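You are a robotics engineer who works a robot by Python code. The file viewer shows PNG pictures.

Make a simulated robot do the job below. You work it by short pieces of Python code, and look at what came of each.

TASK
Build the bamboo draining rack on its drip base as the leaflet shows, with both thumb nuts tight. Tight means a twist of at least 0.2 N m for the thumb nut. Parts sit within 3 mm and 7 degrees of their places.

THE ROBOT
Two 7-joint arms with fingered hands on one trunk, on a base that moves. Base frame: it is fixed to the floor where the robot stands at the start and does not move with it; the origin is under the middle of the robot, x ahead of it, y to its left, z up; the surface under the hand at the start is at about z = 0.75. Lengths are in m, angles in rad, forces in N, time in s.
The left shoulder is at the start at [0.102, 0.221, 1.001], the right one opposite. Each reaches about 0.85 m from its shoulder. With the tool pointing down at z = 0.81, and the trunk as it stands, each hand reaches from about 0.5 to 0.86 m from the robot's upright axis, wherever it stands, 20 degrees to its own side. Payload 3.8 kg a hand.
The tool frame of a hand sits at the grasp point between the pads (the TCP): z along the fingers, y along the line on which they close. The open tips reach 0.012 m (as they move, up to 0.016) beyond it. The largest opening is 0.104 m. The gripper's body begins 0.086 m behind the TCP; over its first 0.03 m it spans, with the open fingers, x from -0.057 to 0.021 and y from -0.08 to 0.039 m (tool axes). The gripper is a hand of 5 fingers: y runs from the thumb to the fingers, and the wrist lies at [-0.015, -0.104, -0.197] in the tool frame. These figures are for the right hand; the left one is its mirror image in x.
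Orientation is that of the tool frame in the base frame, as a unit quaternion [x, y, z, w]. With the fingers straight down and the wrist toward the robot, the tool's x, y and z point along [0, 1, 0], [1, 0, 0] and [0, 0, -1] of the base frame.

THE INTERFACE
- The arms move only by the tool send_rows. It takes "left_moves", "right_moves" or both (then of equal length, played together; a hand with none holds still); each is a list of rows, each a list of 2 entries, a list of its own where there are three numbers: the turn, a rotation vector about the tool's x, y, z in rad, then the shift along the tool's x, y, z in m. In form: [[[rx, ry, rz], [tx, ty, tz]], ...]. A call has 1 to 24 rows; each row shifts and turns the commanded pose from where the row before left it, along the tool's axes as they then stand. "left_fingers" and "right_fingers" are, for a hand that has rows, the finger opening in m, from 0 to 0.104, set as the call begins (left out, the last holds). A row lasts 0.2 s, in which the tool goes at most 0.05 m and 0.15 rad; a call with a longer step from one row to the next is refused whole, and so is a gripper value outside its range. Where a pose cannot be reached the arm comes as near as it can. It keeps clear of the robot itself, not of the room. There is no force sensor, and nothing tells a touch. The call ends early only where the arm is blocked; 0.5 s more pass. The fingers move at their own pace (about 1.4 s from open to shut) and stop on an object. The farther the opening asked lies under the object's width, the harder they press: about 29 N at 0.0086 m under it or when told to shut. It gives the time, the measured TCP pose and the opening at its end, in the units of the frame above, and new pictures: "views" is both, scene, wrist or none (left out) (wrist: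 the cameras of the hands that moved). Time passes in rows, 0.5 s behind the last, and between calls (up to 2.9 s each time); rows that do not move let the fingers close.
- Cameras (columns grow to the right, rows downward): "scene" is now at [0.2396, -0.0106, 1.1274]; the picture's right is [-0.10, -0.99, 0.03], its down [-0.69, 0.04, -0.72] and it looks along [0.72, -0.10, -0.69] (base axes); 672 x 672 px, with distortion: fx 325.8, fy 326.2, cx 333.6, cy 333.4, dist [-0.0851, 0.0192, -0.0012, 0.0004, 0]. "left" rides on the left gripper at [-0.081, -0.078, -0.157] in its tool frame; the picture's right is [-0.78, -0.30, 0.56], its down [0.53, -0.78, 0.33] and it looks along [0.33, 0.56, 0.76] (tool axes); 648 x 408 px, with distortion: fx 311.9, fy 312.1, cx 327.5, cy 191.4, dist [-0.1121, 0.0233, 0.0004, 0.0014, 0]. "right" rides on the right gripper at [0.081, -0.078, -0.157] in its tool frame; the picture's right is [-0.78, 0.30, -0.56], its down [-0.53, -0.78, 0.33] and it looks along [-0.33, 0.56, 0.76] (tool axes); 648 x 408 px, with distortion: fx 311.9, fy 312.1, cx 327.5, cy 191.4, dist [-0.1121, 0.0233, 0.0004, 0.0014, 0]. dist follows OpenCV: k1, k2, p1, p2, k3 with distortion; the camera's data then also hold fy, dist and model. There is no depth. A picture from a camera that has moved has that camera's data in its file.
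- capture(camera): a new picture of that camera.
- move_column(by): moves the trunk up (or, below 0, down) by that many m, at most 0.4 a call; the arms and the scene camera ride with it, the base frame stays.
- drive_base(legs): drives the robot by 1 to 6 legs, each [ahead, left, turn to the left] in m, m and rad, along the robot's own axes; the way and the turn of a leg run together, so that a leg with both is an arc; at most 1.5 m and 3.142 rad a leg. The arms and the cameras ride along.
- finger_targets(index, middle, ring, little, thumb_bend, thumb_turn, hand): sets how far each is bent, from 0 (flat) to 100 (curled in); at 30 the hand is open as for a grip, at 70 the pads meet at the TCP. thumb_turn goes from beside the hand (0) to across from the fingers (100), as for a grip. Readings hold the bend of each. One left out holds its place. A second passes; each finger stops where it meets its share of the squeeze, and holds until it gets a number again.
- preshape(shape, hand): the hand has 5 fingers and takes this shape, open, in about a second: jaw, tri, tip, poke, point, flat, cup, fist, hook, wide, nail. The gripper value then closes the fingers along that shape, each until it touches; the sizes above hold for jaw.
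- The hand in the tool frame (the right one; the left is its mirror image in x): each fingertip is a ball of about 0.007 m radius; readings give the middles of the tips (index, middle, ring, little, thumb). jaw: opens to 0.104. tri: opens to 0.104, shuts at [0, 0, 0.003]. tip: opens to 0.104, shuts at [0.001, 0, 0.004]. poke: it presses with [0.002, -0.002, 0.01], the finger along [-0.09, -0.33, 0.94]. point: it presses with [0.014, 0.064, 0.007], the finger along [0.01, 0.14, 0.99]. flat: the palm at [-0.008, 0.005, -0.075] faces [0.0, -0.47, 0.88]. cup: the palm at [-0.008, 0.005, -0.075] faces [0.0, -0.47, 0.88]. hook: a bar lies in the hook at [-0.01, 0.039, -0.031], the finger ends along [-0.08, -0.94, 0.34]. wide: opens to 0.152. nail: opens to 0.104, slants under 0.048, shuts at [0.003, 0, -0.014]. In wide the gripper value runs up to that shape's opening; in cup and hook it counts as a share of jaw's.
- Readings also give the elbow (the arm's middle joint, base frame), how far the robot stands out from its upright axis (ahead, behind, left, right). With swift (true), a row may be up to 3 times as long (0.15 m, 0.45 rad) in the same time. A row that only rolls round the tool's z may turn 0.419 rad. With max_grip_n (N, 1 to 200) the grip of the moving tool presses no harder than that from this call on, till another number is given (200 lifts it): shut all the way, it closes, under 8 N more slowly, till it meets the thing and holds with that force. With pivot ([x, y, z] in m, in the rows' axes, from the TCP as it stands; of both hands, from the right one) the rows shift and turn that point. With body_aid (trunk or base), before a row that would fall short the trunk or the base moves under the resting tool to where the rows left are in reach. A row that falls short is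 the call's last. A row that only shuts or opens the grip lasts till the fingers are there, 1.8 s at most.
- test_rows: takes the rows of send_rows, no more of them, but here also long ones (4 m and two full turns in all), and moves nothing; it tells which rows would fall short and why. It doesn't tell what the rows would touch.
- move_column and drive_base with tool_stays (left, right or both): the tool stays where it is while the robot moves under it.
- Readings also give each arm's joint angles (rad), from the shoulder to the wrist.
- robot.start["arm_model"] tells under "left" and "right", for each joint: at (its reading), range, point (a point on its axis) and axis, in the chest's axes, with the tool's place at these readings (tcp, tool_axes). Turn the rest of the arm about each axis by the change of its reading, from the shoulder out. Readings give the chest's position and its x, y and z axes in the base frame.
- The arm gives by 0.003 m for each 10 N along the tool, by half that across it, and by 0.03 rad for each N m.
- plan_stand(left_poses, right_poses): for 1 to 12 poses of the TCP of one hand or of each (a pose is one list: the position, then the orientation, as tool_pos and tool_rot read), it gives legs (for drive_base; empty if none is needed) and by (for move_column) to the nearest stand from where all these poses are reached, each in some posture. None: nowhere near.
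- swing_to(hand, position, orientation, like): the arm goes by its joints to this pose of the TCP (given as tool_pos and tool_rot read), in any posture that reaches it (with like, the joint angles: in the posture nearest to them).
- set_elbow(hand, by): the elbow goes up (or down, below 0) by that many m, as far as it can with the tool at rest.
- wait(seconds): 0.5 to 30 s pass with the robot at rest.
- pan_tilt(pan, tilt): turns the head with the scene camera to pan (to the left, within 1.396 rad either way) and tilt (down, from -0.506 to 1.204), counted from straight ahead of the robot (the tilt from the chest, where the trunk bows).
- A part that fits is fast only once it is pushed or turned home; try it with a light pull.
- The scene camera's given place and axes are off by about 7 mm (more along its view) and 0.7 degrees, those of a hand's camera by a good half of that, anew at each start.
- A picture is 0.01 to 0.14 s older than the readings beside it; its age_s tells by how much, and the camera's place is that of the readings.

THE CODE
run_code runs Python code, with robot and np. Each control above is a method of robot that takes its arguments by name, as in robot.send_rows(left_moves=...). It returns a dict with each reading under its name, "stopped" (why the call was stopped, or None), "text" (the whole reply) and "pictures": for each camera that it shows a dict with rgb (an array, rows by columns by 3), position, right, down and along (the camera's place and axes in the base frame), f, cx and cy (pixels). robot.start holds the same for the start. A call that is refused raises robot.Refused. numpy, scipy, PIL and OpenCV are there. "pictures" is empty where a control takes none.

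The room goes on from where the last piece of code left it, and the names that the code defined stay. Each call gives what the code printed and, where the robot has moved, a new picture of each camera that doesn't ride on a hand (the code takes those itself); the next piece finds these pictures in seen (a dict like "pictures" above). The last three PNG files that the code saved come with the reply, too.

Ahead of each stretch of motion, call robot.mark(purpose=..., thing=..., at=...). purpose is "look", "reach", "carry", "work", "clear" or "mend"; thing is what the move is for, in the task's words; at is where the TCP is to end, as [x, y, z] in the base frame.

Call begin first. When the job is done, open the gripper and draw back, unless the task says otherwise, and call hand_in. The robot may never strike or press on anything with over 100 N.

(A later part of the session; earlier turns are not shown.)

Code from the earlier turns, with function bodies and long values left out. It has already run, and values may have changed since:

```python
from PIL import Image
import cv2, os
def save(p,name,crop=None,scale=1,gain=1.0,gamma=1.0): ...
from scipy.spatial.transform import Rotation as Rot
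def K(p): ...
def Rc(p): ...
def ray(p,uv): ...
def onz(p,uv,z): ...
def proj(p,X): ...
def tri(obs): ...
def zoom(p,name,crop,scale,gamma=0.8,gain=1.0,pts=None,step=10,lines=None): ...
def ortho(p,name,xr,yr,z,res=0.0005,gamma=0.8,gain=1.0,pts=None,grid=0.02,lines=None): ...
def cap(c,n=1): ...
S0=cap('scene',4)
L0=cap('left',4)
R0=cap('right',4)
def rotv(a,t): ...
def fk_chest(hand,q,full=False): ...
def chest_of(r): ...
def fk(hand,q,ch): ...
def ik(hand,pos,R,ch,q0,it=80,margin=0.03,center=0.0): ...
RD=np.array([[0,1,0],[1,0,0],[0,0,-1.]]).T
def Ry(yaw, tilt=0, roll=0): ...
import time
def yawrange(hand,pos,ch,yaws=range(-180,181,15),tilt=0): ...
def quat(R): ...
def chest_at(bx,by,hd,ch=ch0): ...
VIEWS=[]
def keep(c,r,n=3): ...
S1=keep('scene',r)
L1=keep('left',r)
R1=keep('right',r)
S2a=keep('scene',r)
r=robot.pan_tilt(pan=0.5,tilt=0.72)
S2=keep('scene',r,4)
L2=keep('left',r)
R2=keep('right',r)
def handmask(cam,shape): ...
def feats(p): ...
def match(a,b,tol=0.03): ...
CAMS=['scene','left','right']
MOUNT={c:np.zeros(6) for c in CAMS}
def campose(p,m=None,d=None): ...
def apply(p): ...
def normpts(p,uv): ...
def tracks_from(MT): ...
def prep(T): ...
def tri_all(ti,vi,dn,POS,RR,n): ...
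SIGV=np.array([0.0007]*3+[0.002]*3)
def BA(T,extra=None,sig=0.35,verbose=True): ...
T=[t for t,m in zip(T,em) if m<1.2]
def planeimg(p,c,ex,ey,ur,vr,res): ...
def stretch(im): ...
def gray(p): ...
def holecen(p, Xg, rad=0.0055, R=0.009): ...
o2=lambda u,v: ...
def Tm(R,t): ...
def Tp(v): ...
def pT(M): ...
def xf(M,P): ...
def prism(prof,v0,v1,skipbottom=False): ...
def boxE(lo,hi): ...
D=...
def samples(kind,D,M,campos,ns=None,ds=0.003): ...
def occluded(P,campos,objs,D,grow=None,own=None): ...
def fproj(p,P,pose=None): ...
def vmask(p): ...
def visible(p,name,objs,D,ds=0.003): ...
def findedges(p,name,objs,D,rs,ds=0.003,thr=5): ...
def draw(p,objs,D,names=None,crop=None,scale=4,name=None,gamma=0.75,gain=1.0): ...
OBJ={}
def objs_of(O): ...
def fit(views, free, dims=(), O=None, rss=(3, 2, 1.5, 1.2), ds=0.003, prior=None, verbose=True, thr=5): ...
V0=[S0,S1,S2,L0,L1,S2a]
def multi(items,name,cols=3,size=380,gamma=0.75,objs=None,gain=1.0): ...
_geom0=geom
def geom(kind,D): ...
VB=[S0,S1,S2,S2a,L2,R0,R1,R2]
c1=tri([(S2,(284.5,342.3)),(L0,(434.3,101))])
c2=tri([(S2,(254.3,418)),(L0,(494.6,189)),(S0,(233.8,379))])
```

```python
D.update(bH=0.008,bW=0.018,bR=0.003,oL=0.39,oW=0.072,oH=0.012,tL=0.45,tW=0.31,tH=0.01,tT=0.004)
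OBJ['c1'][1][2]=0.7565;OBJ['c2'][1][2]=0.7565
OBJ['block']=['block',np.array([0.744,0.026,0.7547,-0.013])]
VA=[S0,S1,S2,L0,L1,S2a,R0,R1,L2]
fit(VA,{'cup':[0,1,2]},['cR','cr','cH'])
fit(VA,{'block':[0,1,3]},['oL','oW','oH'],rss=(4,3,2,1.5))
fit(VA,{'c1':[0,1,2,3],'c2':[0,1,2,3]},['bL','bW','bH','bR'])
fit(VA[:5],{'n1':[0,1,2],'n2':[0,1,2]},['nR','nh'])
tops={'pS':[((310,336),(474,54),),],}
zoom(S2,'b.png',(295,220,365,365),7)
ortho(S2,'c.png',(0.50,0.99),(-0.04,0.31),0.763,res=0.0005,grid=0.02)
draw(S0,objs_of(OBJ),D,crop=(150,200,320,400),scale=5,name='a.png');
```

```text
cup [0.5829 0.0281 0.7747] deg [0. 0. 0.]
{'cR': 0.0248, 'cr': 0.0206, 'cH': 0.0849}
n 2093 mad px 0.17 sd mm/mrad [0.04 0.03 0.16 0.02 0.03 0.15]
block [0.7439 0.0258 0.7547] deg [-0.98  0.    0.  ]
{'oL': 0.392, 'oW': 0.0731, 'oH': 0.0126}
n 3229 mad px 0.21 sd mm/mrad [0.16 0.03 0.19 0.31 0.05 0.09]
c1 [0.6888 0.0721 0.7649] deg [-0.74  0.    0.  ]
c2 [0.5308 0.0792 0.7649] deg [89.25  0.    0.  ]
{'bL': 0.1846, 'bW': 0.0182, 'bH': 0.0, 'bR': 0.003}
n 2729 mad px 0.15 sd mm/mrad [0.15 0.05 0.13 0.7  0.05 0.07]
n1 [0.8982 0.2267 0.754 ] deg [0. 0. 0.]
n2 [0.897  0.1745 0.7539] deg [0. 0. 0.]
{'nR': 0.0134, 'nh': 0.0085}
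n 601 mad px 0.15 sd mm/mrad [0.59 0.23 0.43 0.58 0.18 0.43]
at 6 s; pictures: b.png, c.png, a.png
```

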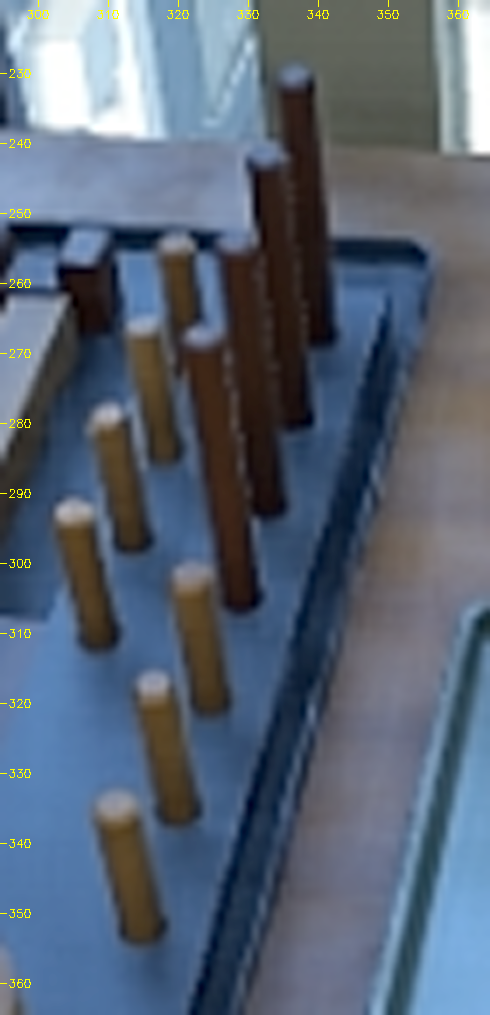

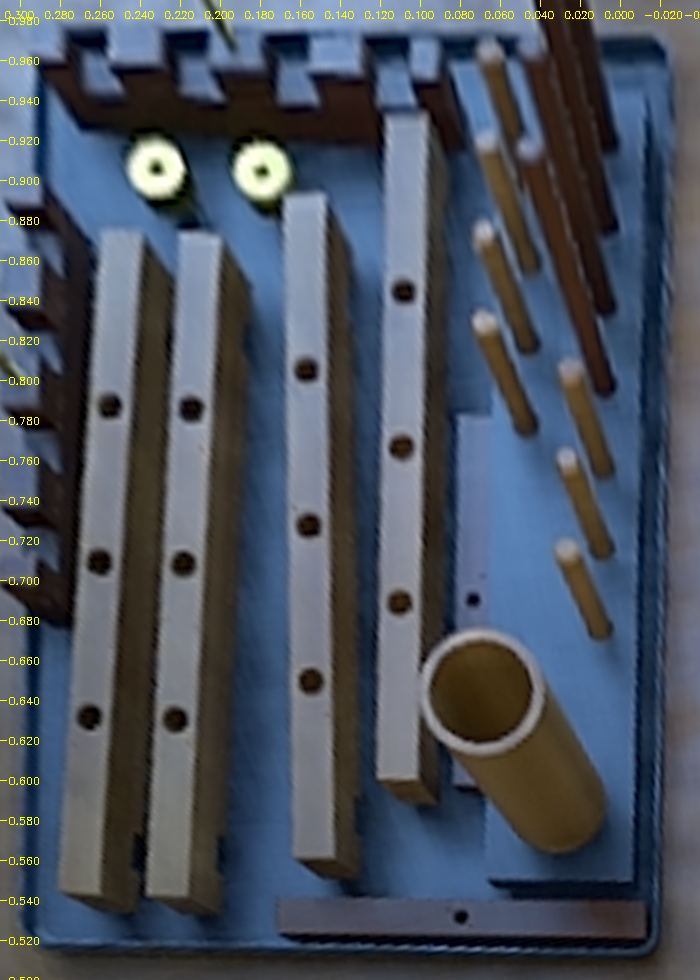

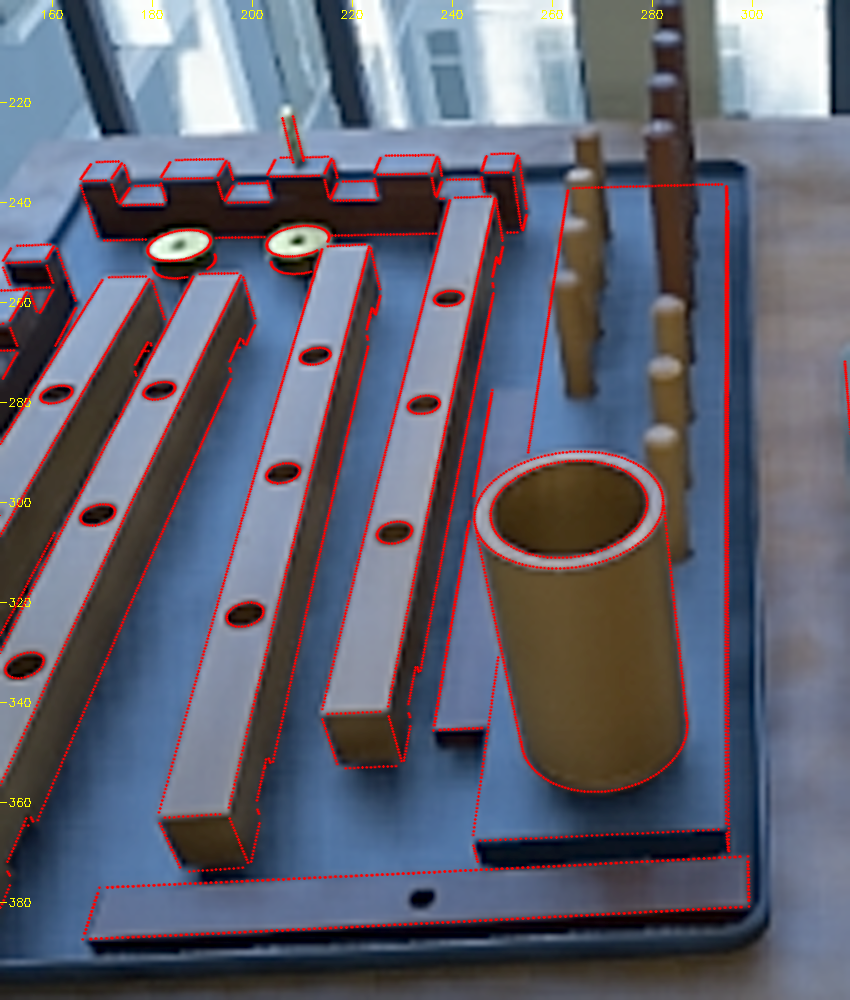

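```python
from scipy.spatial.transform import Slerp
OBJ['c1'][1][2]=OBJ['c2'][1][2]=0.7589; D['bH']=0.006
def toolT(r,h='left'): return Tm(Rot.from_quat(r[h+'_tool_rot']).as_matrix(),r[h+'_tool_pos'])
def camtool(p):
    # tool pose from the (finer) given camera pose
    return Tm(p['R0'],p['pos0'])@np.linalg.inv(TC[p['cam']])
TC={}
for h in('left','right'):
    Ms=[np.linalg.inv(toolT(p['r'],h))@Tm(p['R0'],p['pos0']) for p in VIEWS if p['cam']==h]
    TC[h]=Tm(Rot.from_matrix([m[:3,:3] for m in Ms]).mean().as_matrix(),np.mean([m[:3,3] for m in Ms],0))
    print(h,[np.round((m[:3,3]-TC[h][:3,3])*1000,1) for m in Ms],[np.round(Rot.from_matrix(m[:3,:3].T@TC[h][:3,:3]).as_rotvec()*1000,1) for m in Ms])
def P_(pos,yaw,tilt=0,roll=0): return Tm(Ry(yaw,tilt,roll),pos)
def desc(M):
    e=Rot.from_matrix(M[:3,:3]@RD.T).as_euler('ZYX',degrees=True); return 'p %s yaw %.2f pitch %.2f roll %.2f'%(np.round(M[:3,3],4),*e)
def plan(M0,wps,v=0.04,w=0.13,blend=0.04,vend=0.012,v0=0.015):
    # smooth path through waypoints; returns the list of poses, one per row
    Ms=[M0]+list(wps); Pn=[m[:3,3] for m in Ms]; Rs=Rot.from_matrix([m[:3,:3] for m in Ms])
    L=[max(np.linalg.norm(Pn[i+1]-Pn[i]),(Rs[i].inv()*Rs[i+1]).magnitude()*v/w,1e-6) for i in range(len(Ms)-1)]
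    S=np.r_[0,np.cumsum(L)]; s=np.linspace(0,S[-1],600); sl=Slerp(S,Rs)
    Pd=np.array([np.interp(s,S,np.array(Pn)[:,k]) for k in range(3)]).T; Q=sl(np.clip(s,0,S[-1])).as_quat()
    for i in range(1,len(Q)):
        if Q[i]@Q[i-1]<0: Q[i]*=-1
    A=np.c_[Pd,Q]
    if len(wps)>1 and blend>0:
        h=int(min(blend,L[0],L[-1])/(s[1]-s[0]))
        if h>0:
            ext=np.vstack([2*A[0]-A[h:0:-1],A,2*A[-1]-A[-2:-h-2:-1]]); A=np.array([np.convolve(ext[:,k],np.ones(2*h+1)/(2*h+1),'valid') for k in range(7)]).T
    Rr=Rot.from_quat(A[:,3:]); dl=np.maximum(np.linalg.norm(np.diff(A[:,:3],axis=0),axis=1),(Rr[:-1].inv()*Rr[1:]).magnitude()*v/w); s=np.r_[0,np.cumsum(dl+1e-12)]
    acc=0.012; vel=np.minimum(v,np.minimum(np.sqrt(min(v0,v)**2+2*acc*s),np.sqrt(min(vend,v)**2+2*acc*0.6*(s[-1]-s))))
    t=np.r_[0,np.cumsum(np.diff(s)/(0.5*(vel[1:]+vel[:-1])))]; n=max(1,int(np.ceil(t[-1]-1e-6))); tt=np.arange(1,n+1)/n*t[-1]
    B=np.array([np.interp(tt,t,A[:,k]) for k in range(7)]).T
    out=[Tm(Rot.from_quat(b[3:]).as_matrix(),b[:3]) for b in B]; out[-1]=Ms[-1]; return out
def rows_of(M0,Ms):
    rows=[]
    for M in Ms:
        d=np.linalg.inv(M0)@M; rows.append([Rot.from_matrix(d[:3,:3]).as_rotvec().tolist(),d[:3,3].tolist()]); M0=M
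    return rows
CMD={h:toolT(r,h) for h in('left','right')}
def brief(r,h='left'):
    print('t',r['time'],'stopped',r['stopped'],'|',desc(toolT(r,h)),'| dev mm',np.round((toolT(r,h)[:3,3]-CMD[h][:3,3])*1000,1),'rot mrad',np.round(Rot.from_matrix(toolT(r,h)[:3,:3]@CMD[h][:3,:3].T).as_rotvec()*1000,1),'| w',r[h+'_grip_width'],'elbow',r[h+'_elbow'],'q',r[h+'_joint angles'])
def send(Ms,h='left',fing=None,quiet=False,**kw):
    global LAST
    for i in range(0,len(Ms),24):
        part=Ms[i:i+24]; a={h+'_moves':rows_of(CMD[h],part)}
        if fing is not None and i==0: a[h+'_fingers']=float(fing)
        r=robot.send_rows(**a,**kw); LAST=r; CMD[h]=part[-1].copy()
        if r['stopped']:
            print('STOPPED',r['text']); brief(r,h); CMD[h]=toolT(r,h); raise RuntimeError('stopped')
    extra=[l for l in r['text'].split('\n') if not any(l.startswith(k) for k in('time','left_','right_','trunk travel','robot x','stands out','chest','head pan'))]
    if extra: print(extra)
    if not quiet: brief(r,h)
    return r
def go(wps,h='left',fing=None,kw={},**pk):
    if isinstance(wps,np.ndarray): wps=[wps]
    return send(plan(CMD[h],wps,**pk),h,fing,**kw)
def test(wps,h='left',M0=None):
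    t=robot.test_rows(**{h+'_moves':rows_of(CMD[h],wps)}); print(t['text'])
robot.mark(purpose='reach',thing='cross rail',at=[0.78,0.281,0.782])
r=robot.preshape(shape='tri',hand='left'); print(r['left_fingertips'],r['left_bend'],r['left_grip_width']); LAST=r
yA=-90+np.degrees(OBJ['rA'][1][3])
test([P_((0.7803,0.281,0.87),yA),P_((0.7803,0.281,0.782),yA),P_((0.7803,0.281,0.90),yA),P_((0.72,0,0.93),-91),P_((0.682,-0.364,0.88),-91.4),P_((0.682,-0.364,0.788),-91.4)])
L2b=keep('left',r); S2b=keep('scene',r)
save(L2b,'a.png',scale=1.6)
```

```text
left [array([ 1.6,  1. , -0.4]), array([ 0.3, -1.3,  0.2]), array([-1.9,  0.3,  0.2])] [array([ 0.2, -1.9,  1.1]), array([-1.8, -0.8, -1.9]), array([1.6, 2.7, 0.7])]
right [array([ 0.1,  1.4, -0.2]), array([-0.1,  0.1,  0.4]), array([ 0. , -1.5, -0.2])] [array([-0.6,  0.8, -0.7]), array([-1.3, -0.5, -0.2]), array([ 1.9, -0.4,  0.9])]
[[-0.0082, 0.0581, 0.0026], [0.0091, 0.0592, 0.0041], [0.0248, -0.0071, -0.0524], [0.0372, -0.0096, -0.0558], [0.0002, -0.0588, 0.003]] [31.0, 30.0, 93.0, 92.0, 30.0, 97.0] 0.1022
every row is in reach
left fingertips at the last pose, as now bent (base frame): [[0.673, -0.422, 0.785], [0.69, -0.423, 0.784], [0.707, -0.358, 0.841], [0.719, -0.355, 0.844], [0.683, -0.305, 0.786]]
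at 6 s; pictures: scene, a.png
```

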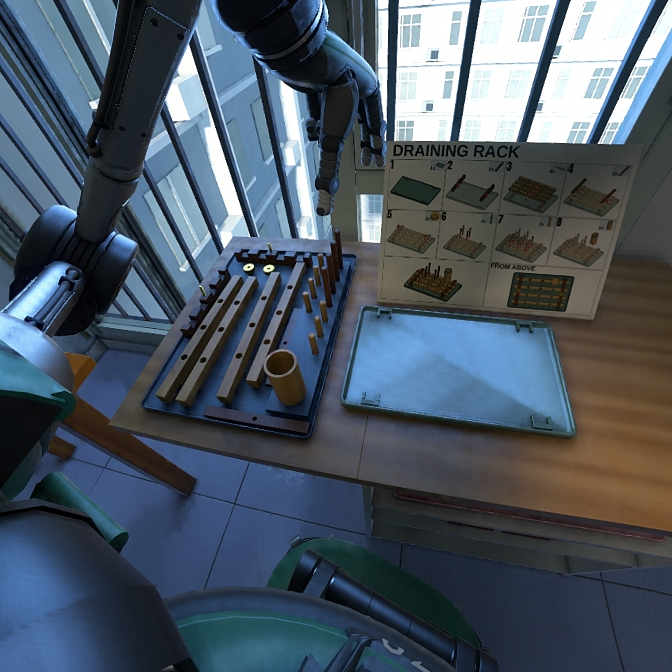

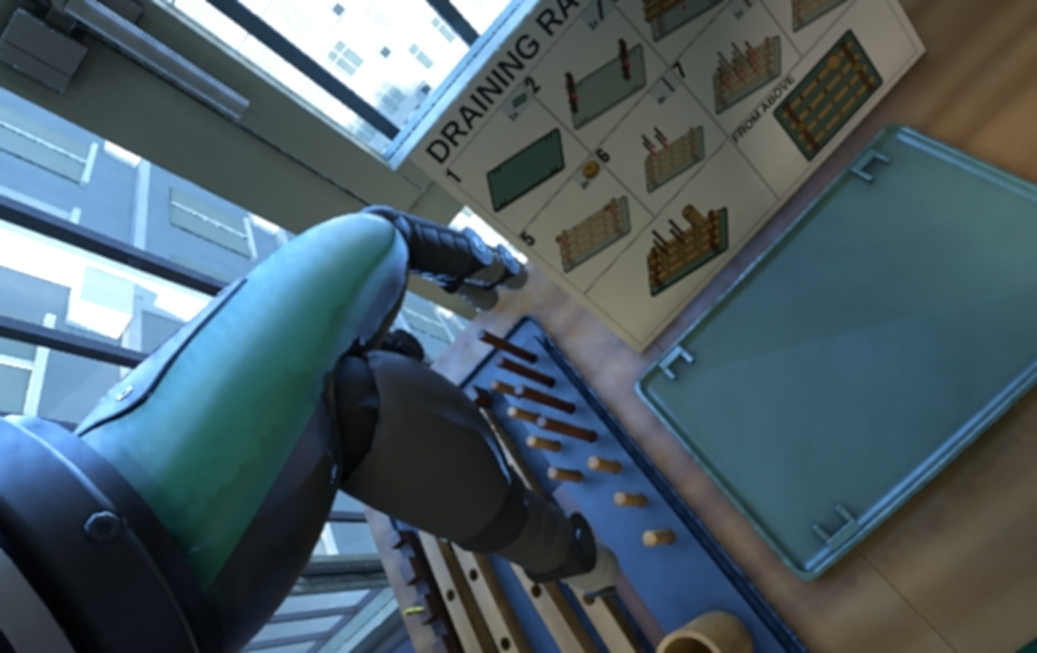

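```python
r=go([P_((0.76,0.22,0.97),-75),P_((0.7803,0.281,0.85),yA)],fing=0.028,blend=0.07)
print(r['left_fingertips'])
L3=keep('left',r); S3=keep('scene',r)
print(desc(camtool(L3)))
for p in(L2b,S2b,L3,S3): p['pos0']=np.array(p['position']); p['R0']=Rc(p); p['d']=np.zeros(6); apply(p)
L3['mask']=np.full((408,648),255,np.uint8)
draw(L3,objs_of(OBJ),D,crop=(0,0,648,408),scale=1.8,name='a.png');
```

```text
["left joints allow a turn about the tool's z of: [0.524, -1.745]"]
t 9.7 stopped None | p [0.7777 0.2808 0.8509] yaw -90.69 pitch -0.00 roll -0.11 | dev mm [-2.6 -0.2  0.9] rot mrad [0.  2.  2.9] | w 0.0287 elbow [0.4746, 0.3007, 1.0508] q [0.944, 1.208, -0.557, 0.874, 1.852, -1.7, -1.709]
[[-0.0096, 0.0214, 0.0041], [0.0097, 0.0209, 0.0041], [0.0244, -0.0071, -0.0562], [0.0359, -0.008, -0.0613], [0.0009, -0.0216, 0.0028]]
Traceback (most recent call last):
  File "code19", line 5, in <module>
    print(desc(camtool(L3)))
               ~~~~~~~^^^^
  File "code18", line 7, in camtool
    return Tm(p['R0'],p['pos0'])@np.linalg.inv(TC[p['cam']])
              ~^^^^^^
KeyError: 'R0'
at 10 s; pictures: scene
```

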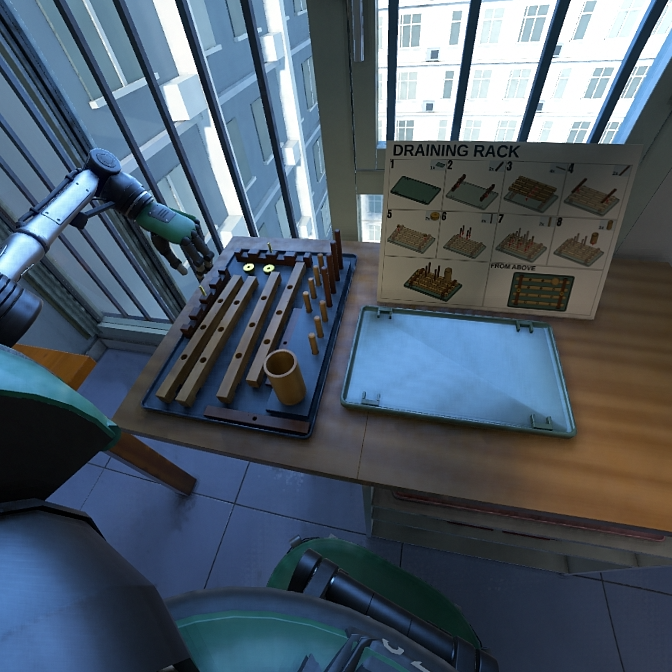

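```python
def keep(c,r=None,n=3,add=True):
    r=LAST if r is None else r
    p=cap(c,n); p['cam']=c; p['r']={k:v for k,v in r.items() if k not in('pictures','text')}
    p['pos0']=np.array(p['position']); p['R0']=Rc(p); p['d']=np.zeros(6); apply(p); p['cmd']=CMD.get(c,np.eye(4)).copy()
    if add: VIEWS.append(p)
    return p
for p in(L2b,S2b,L3,S3): p['pos0']=np.array(p['position']); p['R0']=Rc(p); p['d']=np.zeros(6); apply(p)
print(desc(camtool(L3)),desc(camtool(L2)),desc(camtool(L2b)))
print('fk',desc(Tm(*fk('left',r['left_joint angles'],chest_of(r))[::-1])), r['chest position'],r['robot x, y, heading'])
print(S2['pos0'],S2b['pos0'],S3['pos0'],S3['R0']-S2['R0'])
L3['mask']=np.full((408,648),255,np.uint8)
draw(L3,objs_of(OBJ),D,crop=(0,0,648,408),scale=1.8,name='a.png')
tips=np.array(r['left_fingertips'])
zoom(L3,'b.png',(250,150,420,320),5.5,pts=proj(L3,xf(camtool(L3),tips)))
zoom(S3,'c.png',(130,200,240,310),8,pts=proj(S3,xf(toolT(r),tips)));
```

```text
p [0.7789 0.2822 0.8505] yaw -90.61 pitch 0.17 roll -0.21 p [ 0.6787 -0.0754  1.0817] yaw -17.02 pitch 0.04 roll 0.03 p [ 0.6787 -0.0752  1.0818] yaw -17.00 pitch 0.04 roll 0.04
fk p [0.7778 0.2825 0.8509] yaw -90.61 pitch 0.13 roll -0.14 [0.2001, -0.1252, 1.1265] [0.1797, -0.1164, -0.293]
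[ 0.3382 -0.1234  1.2423] [ 0.3382 -0.1234  1.2423] [ 0.3384 -0.1234  1.2421] [[ 0.0001 -0.0002 -0.0003]
 [ 0.     -0.0001  0.0001]
 [-0.      0.0003 -0.0002]]
at 10 s; pictures: a.png, b.png, c.png
```

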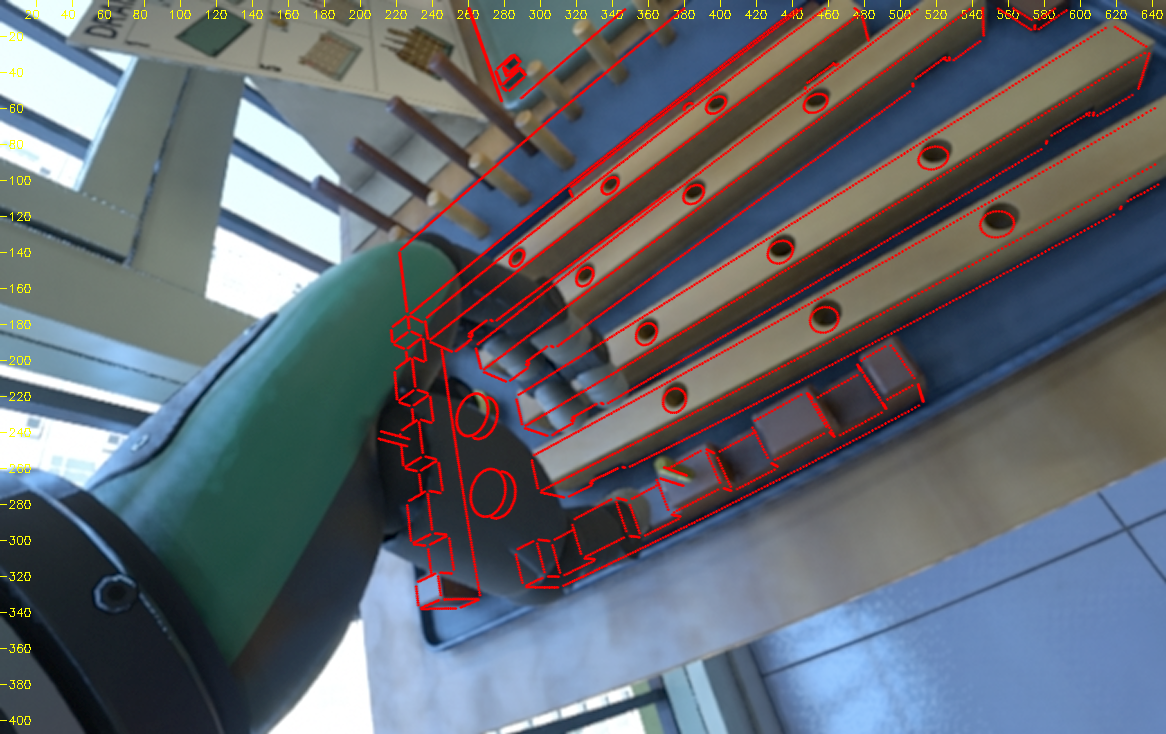

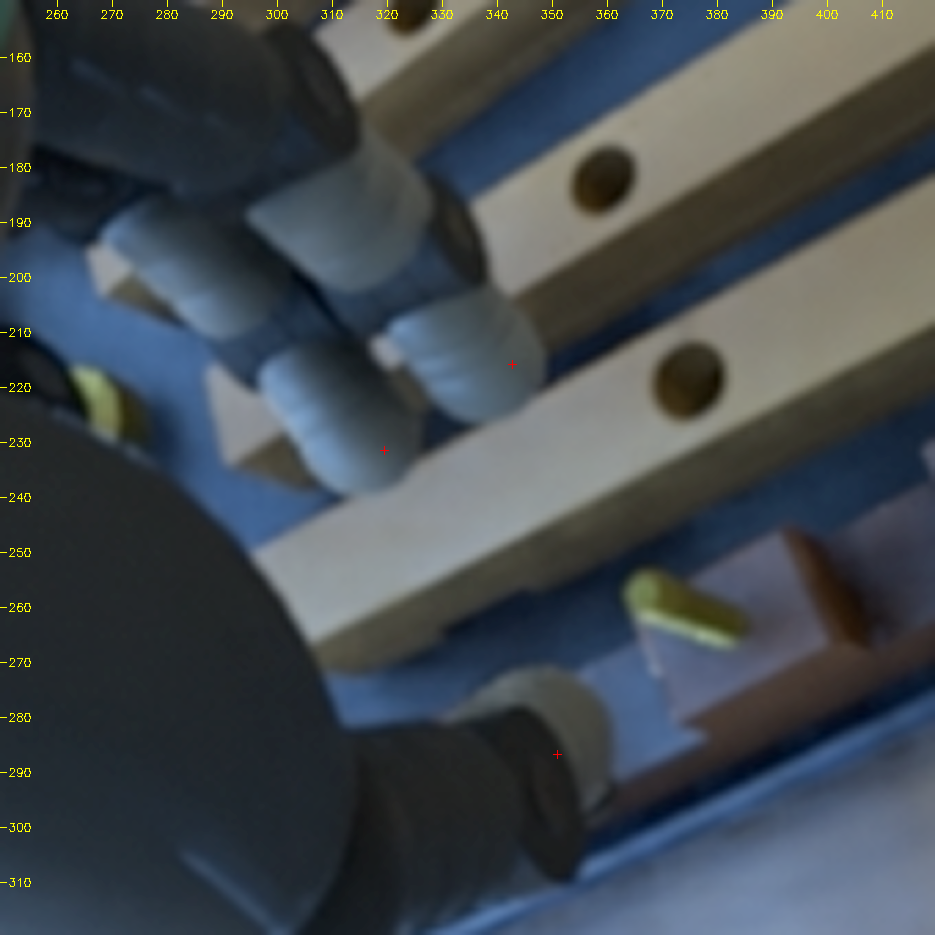

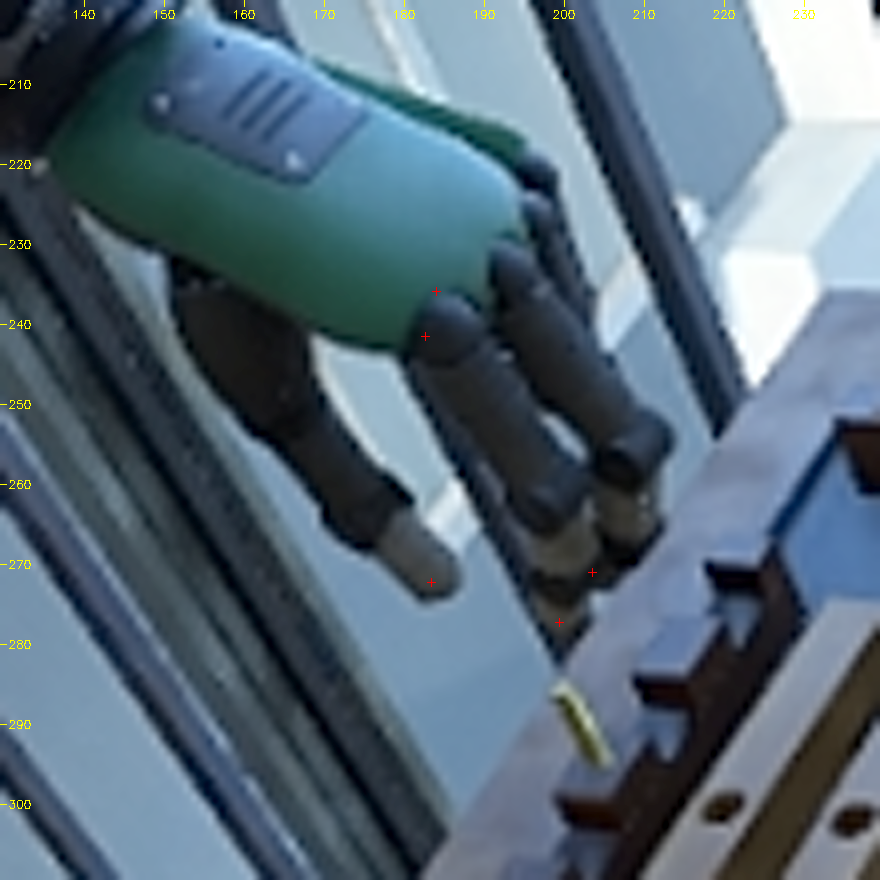

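```python
from scipy.spatial import ConvexHull
def robot_mask(p):
    h,w=p['rgb'].shape[:2]; m=np.full((h,w),255,np.uint8); r=p['r']
    if p['cam']!='scene':
        poly=np.array([(0,255),(50,255),(140,165),(225,122),(255,125),(262,200),(215,320),(140,408),(0,408)])
        if p['cam']=='right': poly=np.c_[655-poly[:,0],poly[:,1]]
        cv2.fillPoly(m,[poly.astype(np.int32)],0)
    def capsule(a,b,ra,rb):
        for s in np.linspace(0,1,14):
            q=a+(b-a)*s; z=(q-p['position'])@p['along']
            if z<0.04: continue
            d=(q-p['position']); 
            if np.linalg.norm(d)/z>2.2: continue
            u=fproj(p,q[None])[0]; cv2.circle(m,(int(u[0]),int(u[1])),int((ra+(rb-ra)*s)*p['f']/z)+1,0,-1)
    for hd in('left','right'):
        M=tooltrue(p) if p['cam']==hd else toolT(r,hd); sx=1 if hd=='left' else -1
        tips=np.array(r[hd+'_fingertips']); W=lambda v:xf(M,np.array(v,float))
        for i in range(4):
            kn=np.array([sx*(-0.011+0.019*i),0.022,-0.078]); t=tips[i]; L=np.linalg.norm(t-kn); mid=kn+(t-kn)*0.55
            out=np.cross(t-kn,[-1,0,0]); out/=np.linalg.norm(out); out=out if out[1]+out[2]>0 else -out
            mid=mid+out*np.sqrt(max(0.047**2-(L/2)**2,0))*0.9
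            capsule(W(kn),W(mid),0.014,0.014); capsule(W(mid),W(t),0.014,0.0095); capsule(W(kn),W(t),0.012,0.009)
        t=tips[4]; b=np.array([sx*0.002,-0.045,-0.1]); mid=0.5*(b+t)+np.array([0,-0.008,0])
        capsule(W(b),W(mid),0.024,0.017); capsule(W(mid),W(t),0.016,0.0098)
        if p['cam']!=hd:
            capsule(W([sx*0.017,0.01,-0.085]),W([sx*0.015,-0.104,-0.197]),0.045,0.055)
            capsule(W([sx*0.015,-0.104,-0.197]),np.array(r[hd+'_elbow']),0.05,0.07)
            capsule(W([-sx*0.081,-0.078,-0.157]),W([-sx*0.081,-0.095,-0.18]),0.03,0.03)
    return m
def tooltrue(p):
    pos,R=campose(p,m=np.zeros(6)); return Tm(R,pos)@np.linalg.inv(TC[p['cam']])
def updTC():
    for h in('left','right'):
        seen_=set(); Ms=[]
        for p in VIEWS+EXTRA:
            if p['cam']==h and tuple(p['r'][h+'_tool_pos']) not in seen_:
                seen_.add(tuple(p['r'][h+'_tool_pos'])); Ms.append(np.linalg.inv(toolT(p['r'],h))@Tm(p['R0'],p['pos0']))
        t=np.mean([m[:3,3] for m in Ms],0); nom=np.array([-0.081 if h=='left' else 0.081,-0.078,-0.157]); a=len(Ms)/1.0**2; b=1/0.3**2
        TC[h]=Tm(Rot.from_matrix([m[:3,:3] for m in Ms]).mean().as_matrix(),(a*t+b*nom)/(a+b))
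EXTRA=[]; updTC(); print(TC['left'][:3,3])
TIPOBS=[(L3,[(0,(337.5,215)),(1,(315,228)),(4,(348.5,283.5))])]
def tipres(p,obs,m):
    Mc=TC[p['cam']]@Tm(Rot.from_rotvec(m[3:]).as_matrix(),m[:3]); tips=np.array(p['r'][p['cam']+'_fingertips'])
    return np.concatenate([fproj(p,tips[[i]],(Mc[:3,3],Mc[:3,:3]))[0]-uv for i,uv in obs])
for p in VIEWS: p['objs']=list(OBJ); p['mask']=robot_mask(p)
NT=10 # views with sift tracks
def gfit(views,free,dims=(),rss=(3,2,1.5),mounts=True,tracks=True,ds=0.004,verbose=True,sige=1.0,fixviews=(),thr=5,objprior=None):
    idx={}; x0=[]; sp=[]; mu=[]
    def add(key,vals,sig,mean):
        idx[key]=np.arange(len(x0),len(x0)+len(vals)); x0.extend(vals); sp.extend(sig); mu.extend(mean)
    if mounts:
        for c in CAMS: add(c,MOUNT[c],[0.006,0.006,0.008]+[0.009]*3 if c=='scene' else [0.003,0.003,0.0045]+[0.005]*3,[0]*6)
    allv=list(views)+([p for p in VIEWS[:NT] if not any(p is q for q in views)] if tracks else [])
    for p in allv:
        if not any(p is q for q in fixviews): add(id(p),p['d'],(SIGV*0.5 if p['cam']=='scene' else SIGV)*p.get('loose',1),[0]*6)
    for n in free:
        OBJ[n][1]=np.r_[OBJ[n][1],np.zeros(6-len(OBJ[n][1]))].astype(float); v=OBJ[n][1][free[n]]
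        add(n,v,[(objprior[i] if objprior else (0.01 if i<3 else 0.1)) for i in free[n]],v)
    add('dims',[D[k] for k in dims],[0.001]*len(dims),[D[k] for k in dims])
    x=np.array(x0,float); sp=np.array(sp); mu=np.array(mu); N=len(x)
    def setx(x):
        if mounts:
            for c in CAMS: MOUNT[c]=x[idx[c]].copy()
        for p in allv:
            if id(p) in idx: p['d']=x[idx[id(p)]].copy()
            apply(p)
        for n in free: OBJ[n][1][free[n]]=x[idx[n]]
        for k,v in zip(dims,x[idx['dims']]): D[k]=v
    if tracks: ti,vi,dn=prep(T)
    h=1e-5; I6=np.eye(6)
    for rs in rss:
        Js=[];Es=[];Ws=[];Cs=[]; info=[]
        for p in views:
            ob=objs_of({k:OBJ[k] for k in p['objs']})
            for n in p['objs']:
                if n in p.get('skip',()) or OBJ[n][0] in('block','tray') and n not in free: continue
                f=findedges(p,n,ob,D,rs,ds,thr)
                if f is None or len(f['idx'])<4: continue
                def pts(v=None): return samples(OBJ[n][0],D,Tp(OBJ[n][1] if v is None else v),p['position'],f['ns'])[0][f['idx']]
                P=pts(); rf=lambda P,pose=None:((fproj(p,P,pose)-f['tgt'])*f['n']).sum(1); e=rf(P); J=np.zeros((len(e),N))
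                for k in range(6):
                    if mounts: J[:,idx[p['cam']][k]]=(rf(P,campose(p,m=MOUNT[p['cam']]+h*I6[k]))-e)/h
                    if id(p) in idx: J[:,idx[id(p)][k]]=(rf(P,campose(p,d=p['d']+h*I6[k]))-e)/h
                if n in free:
                    M=Tp(OBJ[n][1]); Pl=xf(np.linalg.inv(M),P)
                    for j,k in zip(idx[n],free[n]): J[:,j]=(rf(xf(Tp(OBJ[n][1]+h*I6[k]),Pl))-e)/h
                for j,k in zip(idx['dims'],dims):
                    if k[0] in DIMK.get(OBJ[n][0],''):
                        D[k]+=h; J[:,j]=(rf(pts())-e)/h; D[k]-=h
                Js.append(J);Es.append(e);Ws.append(f['w']/sige**2);Cs.append(np.full(len(e),0.3*rs)); info.append((p,n,len(e)))
        ne=sum(len(e) for e in Es)
        if tracks:
            def tr():
                PR=[campose(p) for p in VIEWS[:NT]]; return tri_all(ti,vi,dn,np.array([a for a,b in PR]),np.array([b for a,b in PR]),len(T))[1].ravel()
            e=tr(); J=np.zeros((len(e),N))
            for key,arr in ([(c,MOUNT[c]) for c in CAMS] if mounts else [])+[(id(p),p['d']) for p in VIEWS[:NT] if id(p) in idx]:
                for k in range(6): arr[k]+=h; J[:,idx[key][k]]=(tr()-e)/h; arr[k]-=h
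            Js.append(J);Es.append(e);Ws.append(np.full(len(e),1/0.5**2));Cs.append(np.full(len(e),0.5))
        if mounts:
            for p,obs in TIPOBS:
                m=MOUNT[p['cam']]; e=tipres(p,obs,m); J=np.zeros((len(e),N))
                for k in range(6): J[:,idx[p['cam']][k]]=(tipres(p,obs,m+h*I6[k])-e)/h
                Js.append(J);Es.append(e);Ws.append(np.full(len(e),1/1.5**2));Cs.append(np.full(len(e),10))
        J=np.vstack(Js);e0=np.concatenate(Es);w0=np.concatenate(Ws);c=np.concatenate(Cs); dx=np.zeros(N)
        for it in range(8):
            e=e0+J@dx; w=w0/(1+(e/c)**2); Hh=J.T@(J*w[:,None])+np.diag(1/sp**2); dx=np.linalg.solve(Hh,-J.T@(w*e0)-(x-mu)/sp**2)
        x=x+dx; setx(x)
    e=e0+J@dx; sd=np.sqrt(np.diag(np.linalg.inv(Hh)))
    if verbose:
        if mounts:
            for c in CAMS: print(c,np.round(MOUNT[c]*1000,1),'+-',np.round(sd[idx[c]]*1000,1))
        for n in free: print(n,np.round(OBJ[n][1][:3],4),'deg',np.round(np.degrees(OBJ[n][1][3:]),2),'sd',np.round(sd[idx[n]]*1000,1))
        if dims: print({k:round(float(D[k]),4) for k in dims})
        for p in views[-3:]: print(p['cam'],'d',np.round(p['d']*1000,1))
        print('edges',ne,'mad %.2f'%np.median(np.abs(e[:ne])))
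    return sd
DIMK={'rail':'r','slat':'sh','bar':'b','nut':'n','cup':'c','base':'kd','block':'o','pS':'p','pL':'p','tray':'t'}
t=time.time()
FREE0={k:[0,1,2,3] for k in('s1','s2','s3','s4','rA','rB','c1','c2','base')}; FREE0.update({k:[0,1,2] for k in('n1','n2','cup')})
gfit([S0,S1,S2,L0,L1,R0,L2,R2,S3,L3],FREE0,['sW','sH','sL','sD','rL','rW','rH','rN','rD'],rss=(4,3,2,1.5,1.2)); print(time.time()-t)
print(tipres(L3,TIPOBS[0][1],MOUNT['left'])); print(desc(tooltrue(L3)))
draw(L3,objs_of(OBJ),D,crop=(250,0,648,330),scale=2.9,name='a.png');
```

```text
[-0.081  -0.0781 -0.157 ]
scene [13.   1.3 -1.  -5.5 -5.8  9.4] +- [0.5 0.7 0.7 0.7 1.  0.9]
left [-2.6 -0.3  6.7 -3.  -2.3 -6.6] +- [0.5 0.5 0.8 1.2 1.1 1.3]
right [-2.4  2.6  1.8 -6.  -1.1  3.3] +- [0.8 0.8 0.9 1.5 1.4 1.4]
s1 [0.6952 0.2464 0.7542] deg [-3.7  0.   0. ] sd [0.5 0.5 0.9 1.2]
s2 [0.6941 0.2061 0.7541] deg [-2.85  0.    0.  ] sd [0.5 0.5 0.9 1.2]
s3 [0.7128 0.1457 0.7539] deg [0.88 0.   0.  ] sd [0.5 0.5 0.9 1.2]
s4 [0.7507 0.1006 0.7539] deg [-0.81  0.    0.  ] sd [0.5 0.5 0.9 1.2]
rA [0.7782 0.2808 0.7534] deg [-0.84  0.    0.  ] sd [0.5 0.5 0.9 2.1]
rB [0.9348 0.1774 0.754 ] deg [87.07  0.    0.  ] sd [0.7 0.6 1.  3.2]
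c1 [0.6867 0.0718 0.7585] deg [-0.76  0.    0.  ] sd [0.5 0.5 0.9 2. ]
c2 [0.5302 0.0789 0.7564] deg [89.35  0.    0.  ] sd [0.5 0.5 0.9 1.7]
base [ 0.6851 -0.2342  0.7596] deg [-1.38  0.    0.  ] sd [0.5 0.5 0.9 1.2]
n1 [0.8956 0.2265 0.7528] deg [0. 0. 0.] sd [1.3 0.8 1.2]
n2 [0.8946 0.1745 0.7527] deg [0. 0. 0.] sd [1.2 0.7 1.2]
cup [0.5821 0.0281 0.773 ] deg [0. 0. 0.] sd [0.5 0.4 0.9]
{'sW': 0.02, 'sH': 0.0238, 'sL': 0.3203, 'sD': 0.0056, 'rL': 0.1947, 'rW': 0.0184, 'rH': 0.0298, 'rN': 0.0224, 'rD': 0.0123}
right d [-0.  -0.5  0.2  0.9  0.4  0.7]
scene d [-0.1 -0.   0.2  0.1  0.  -0.1]
left d [-0.2 -0.4  0.7 -0.7  0.  -0.2]
edges 17828 mad 0.15
6.309447526931763
[ 2.3262 -1.0588  1.4252  1.6161 -0.8938  1.6843]
p [0.779  0.2816 0.8502] yaw -90.59 pitch 0.15 roll -0.20
at 10 s; pictures: a.png
```

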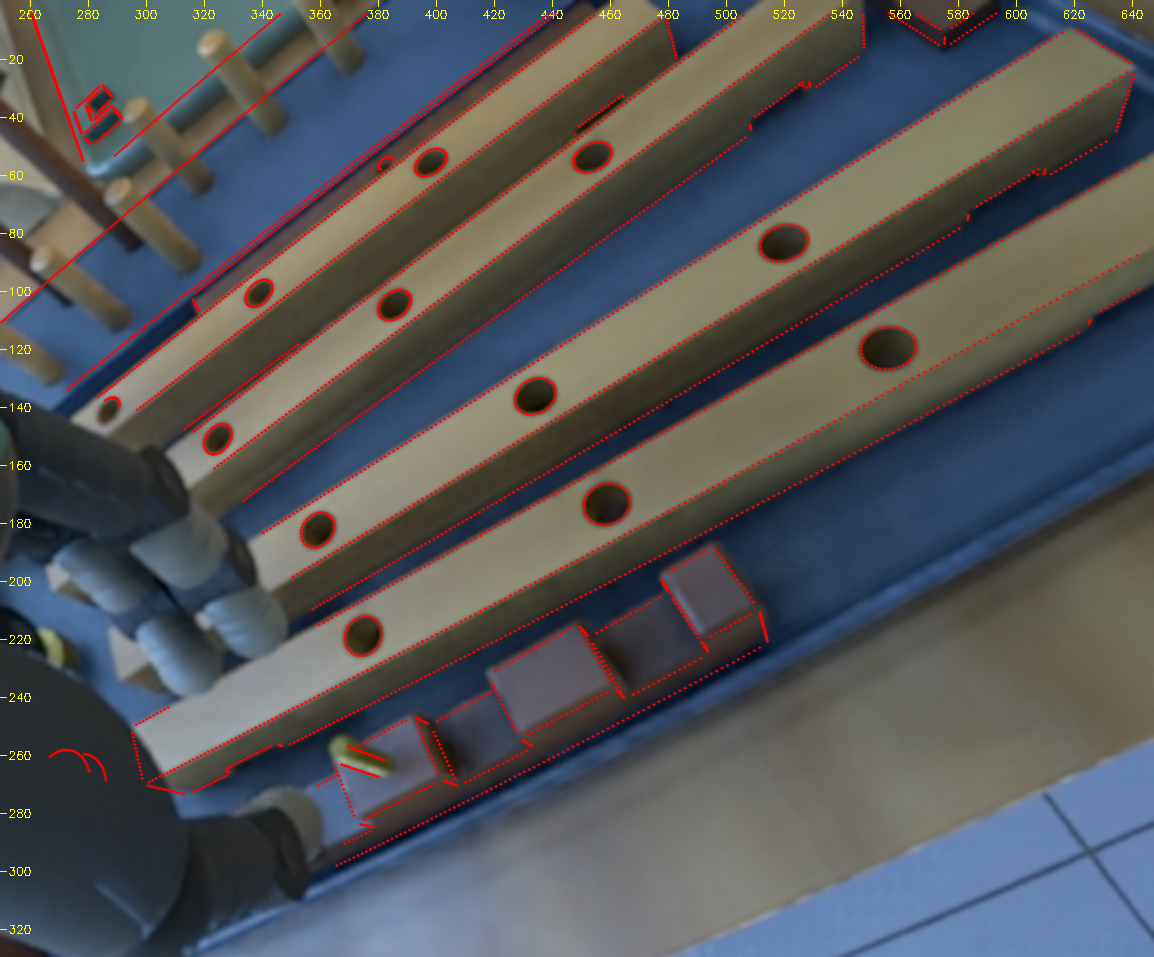

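```python
def corr(p):
    # world-frame correction: cmd = corr(p) applied to wanted true pose
    Mt=tooltrue(p); Mc=p['cmd']; dR=Mc[:3,:3]@Mt[:3,:3].T; dp=Mc[:3,3]-Mt[:3,3]
    return lambda M:Tm(dR@M[:3,:3],M[:3,3]+dp)
L3['cmd']=CMD['left'].copy(); cf=corr(L3)
G=cf(P_((0.7782,0.2813,0.779),-90.84)); print(desc(G))
up=lambda M,z:Tm(M[:3,:3],M[:3,3]+np.array([0,0,z]))
r=go([up(G,0.035),G],fing=0.0245,v=0.025,vend=0.006,blend=0.015)
print(r['left_fingertips'])
L4=keep('left'); 
def snap(p,objs=None,free={},skip=(),**k):
    p['objs']=list(objs if objs is not None else SCENE); p['mask']=robot_mask(p); p['skip']=skip
    gfit([p],free,mounts=False,tracks=False,**k); 
    if p['cam']!='scene': print('true tool',desc(tooltrue(p)),'| cmd',desc(p['cmd']))
SCENE=list(OBJ)
snap(L4)
draw(L4,objs_of(OBJ),D,crop=(250,60,648,340),scale=2.9,name='a.png');
```

```text
p [0.7795 0.2807 0.7788] yaw -91.10 pitch -0.15 roll 0.20
["left joints allow a turn about the tool's z of: [0.349, -1.92]"]
t 11.2 stopped None | p [0.7779 0.2808 0.781 ] yaw -90.92 pitch -0.34 roll 0.12 | dev mm [-1.6  0.1  2.2] rot mrad [-3.3  1.4  3.3] | w 0.0242 elbow [0.4845, 0.2843, 1.0279] q [0.895, 1.107, -0.565, 0.73, 1.817, -1.628, -1.847]
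[[-0.0072, 0.0178, 0.0041], [0.0088, 0.0174, 0.0041], [0.0263, -0.0063, -0.0554], [0.0355, -0.0066, -0.0621], [0.0005, -0.0195, 0.0034]]
left d [-0.6  1.9  0.6 -1.5 -0.1  0.1]
edges 682 mad 0.24
true tool p [0.7787 0.2815 0.7808] yaw -90.90 pitch -0.32 roll 0.04 | cmd p [0.7795 0.2807 0.7788] yaw -91.10 pitch -0.15 roll 0.20
at 11 s; pictures: scene, a.png
```

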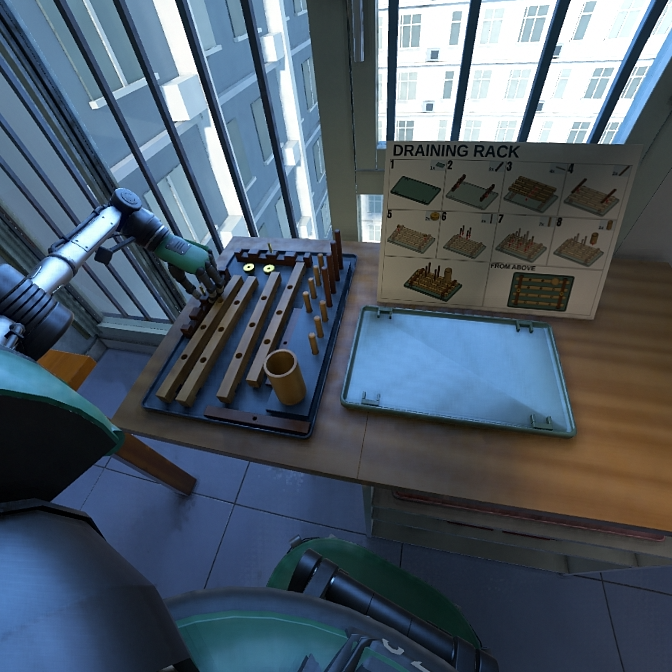

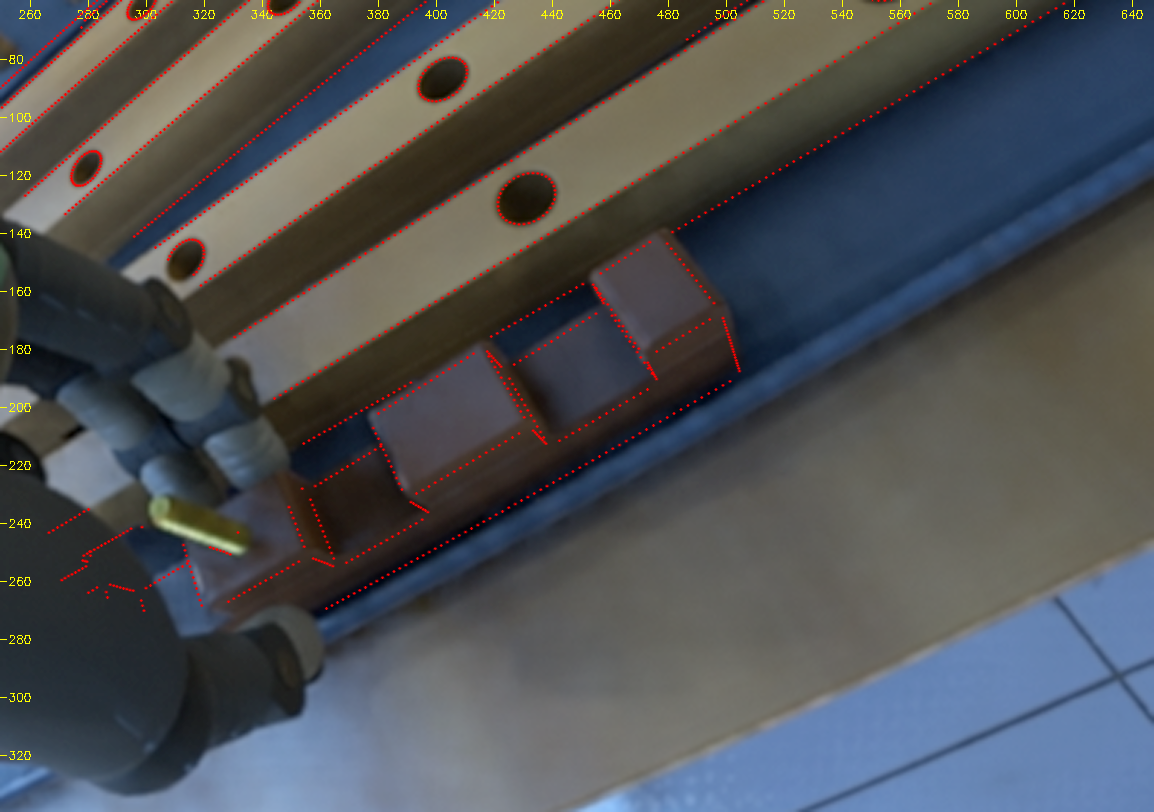

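```python
import copy
def grip(w,h='left',n=1,**kw):
    global LAST
    r=robot.send_rows(**{h+'_moves':[[[0,0,0],[0,0,0]]]*n,h+'_fingers':w},**kw); LAST=r; brief(r,h); print(r[h+'_fingertips']); return r
r=grip(0.0)
L5=keep('left'); S5=keep('scene')
OBJ['rA_h']=copy.deepcopy(OBJ['rA']); SCENE.remove('rA')
snap(L5,SCENE+['rA_h'],free={'rA_h':[0,1,2,3,4,5]},ds=0.002,rss=(4,3,2,1.5))
zoom(L5,'b.png',(280,110,540,310),4.4,gamma=0.6)
draw(L5,objs_of({k:OBJ[k] for k in L5['objs']}),D,crop=(280,110,540,310),scale=4.4,name='a.png',gamma=0.6);
```

```text
t 12.5 stopped None | p [0.778  0.2815 0.78  ] yaw -90.92 pitch -0.34 roll 0.00 | dev mm [-1.5  0.8  1.2] rot mrad [-3.3  3.4  3.3] | w 0.0127 elbow [0.4845, 0.2843, 1.0279] q [0.895, 1.107, -0.567, 0.731, 1.815, -1.627, -1.845]
[[-0.0087, 0.0131, 0.0028], [0.0034, 0.0143, 0.0028], [0.025, -0.0073, -0.0599], [0.0359, -0.0069, -0.0663], [-0.0011, -0.0128, 0.0021]]
rA_h [0.7789 0.2838 0.7569] deg [-0.57 -3.93  2.96] sd [ 0.4  0.5  1.1  9.3 19.5  8.9]
left d [-0.1  1.3 -0.6  0.6  0.9 -1.6]
edges 1491 mad 0.27
true tool p [0.7791 0.2815 0.7798] yaw -90.95 pitch -0.27 roll -0.05 | cmd p [0.7795 0.2807 0.7788] yaw -91.10 pitch -0.15 roll 0.20
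at 12 s; pictures: scene, b.png, a.png
```

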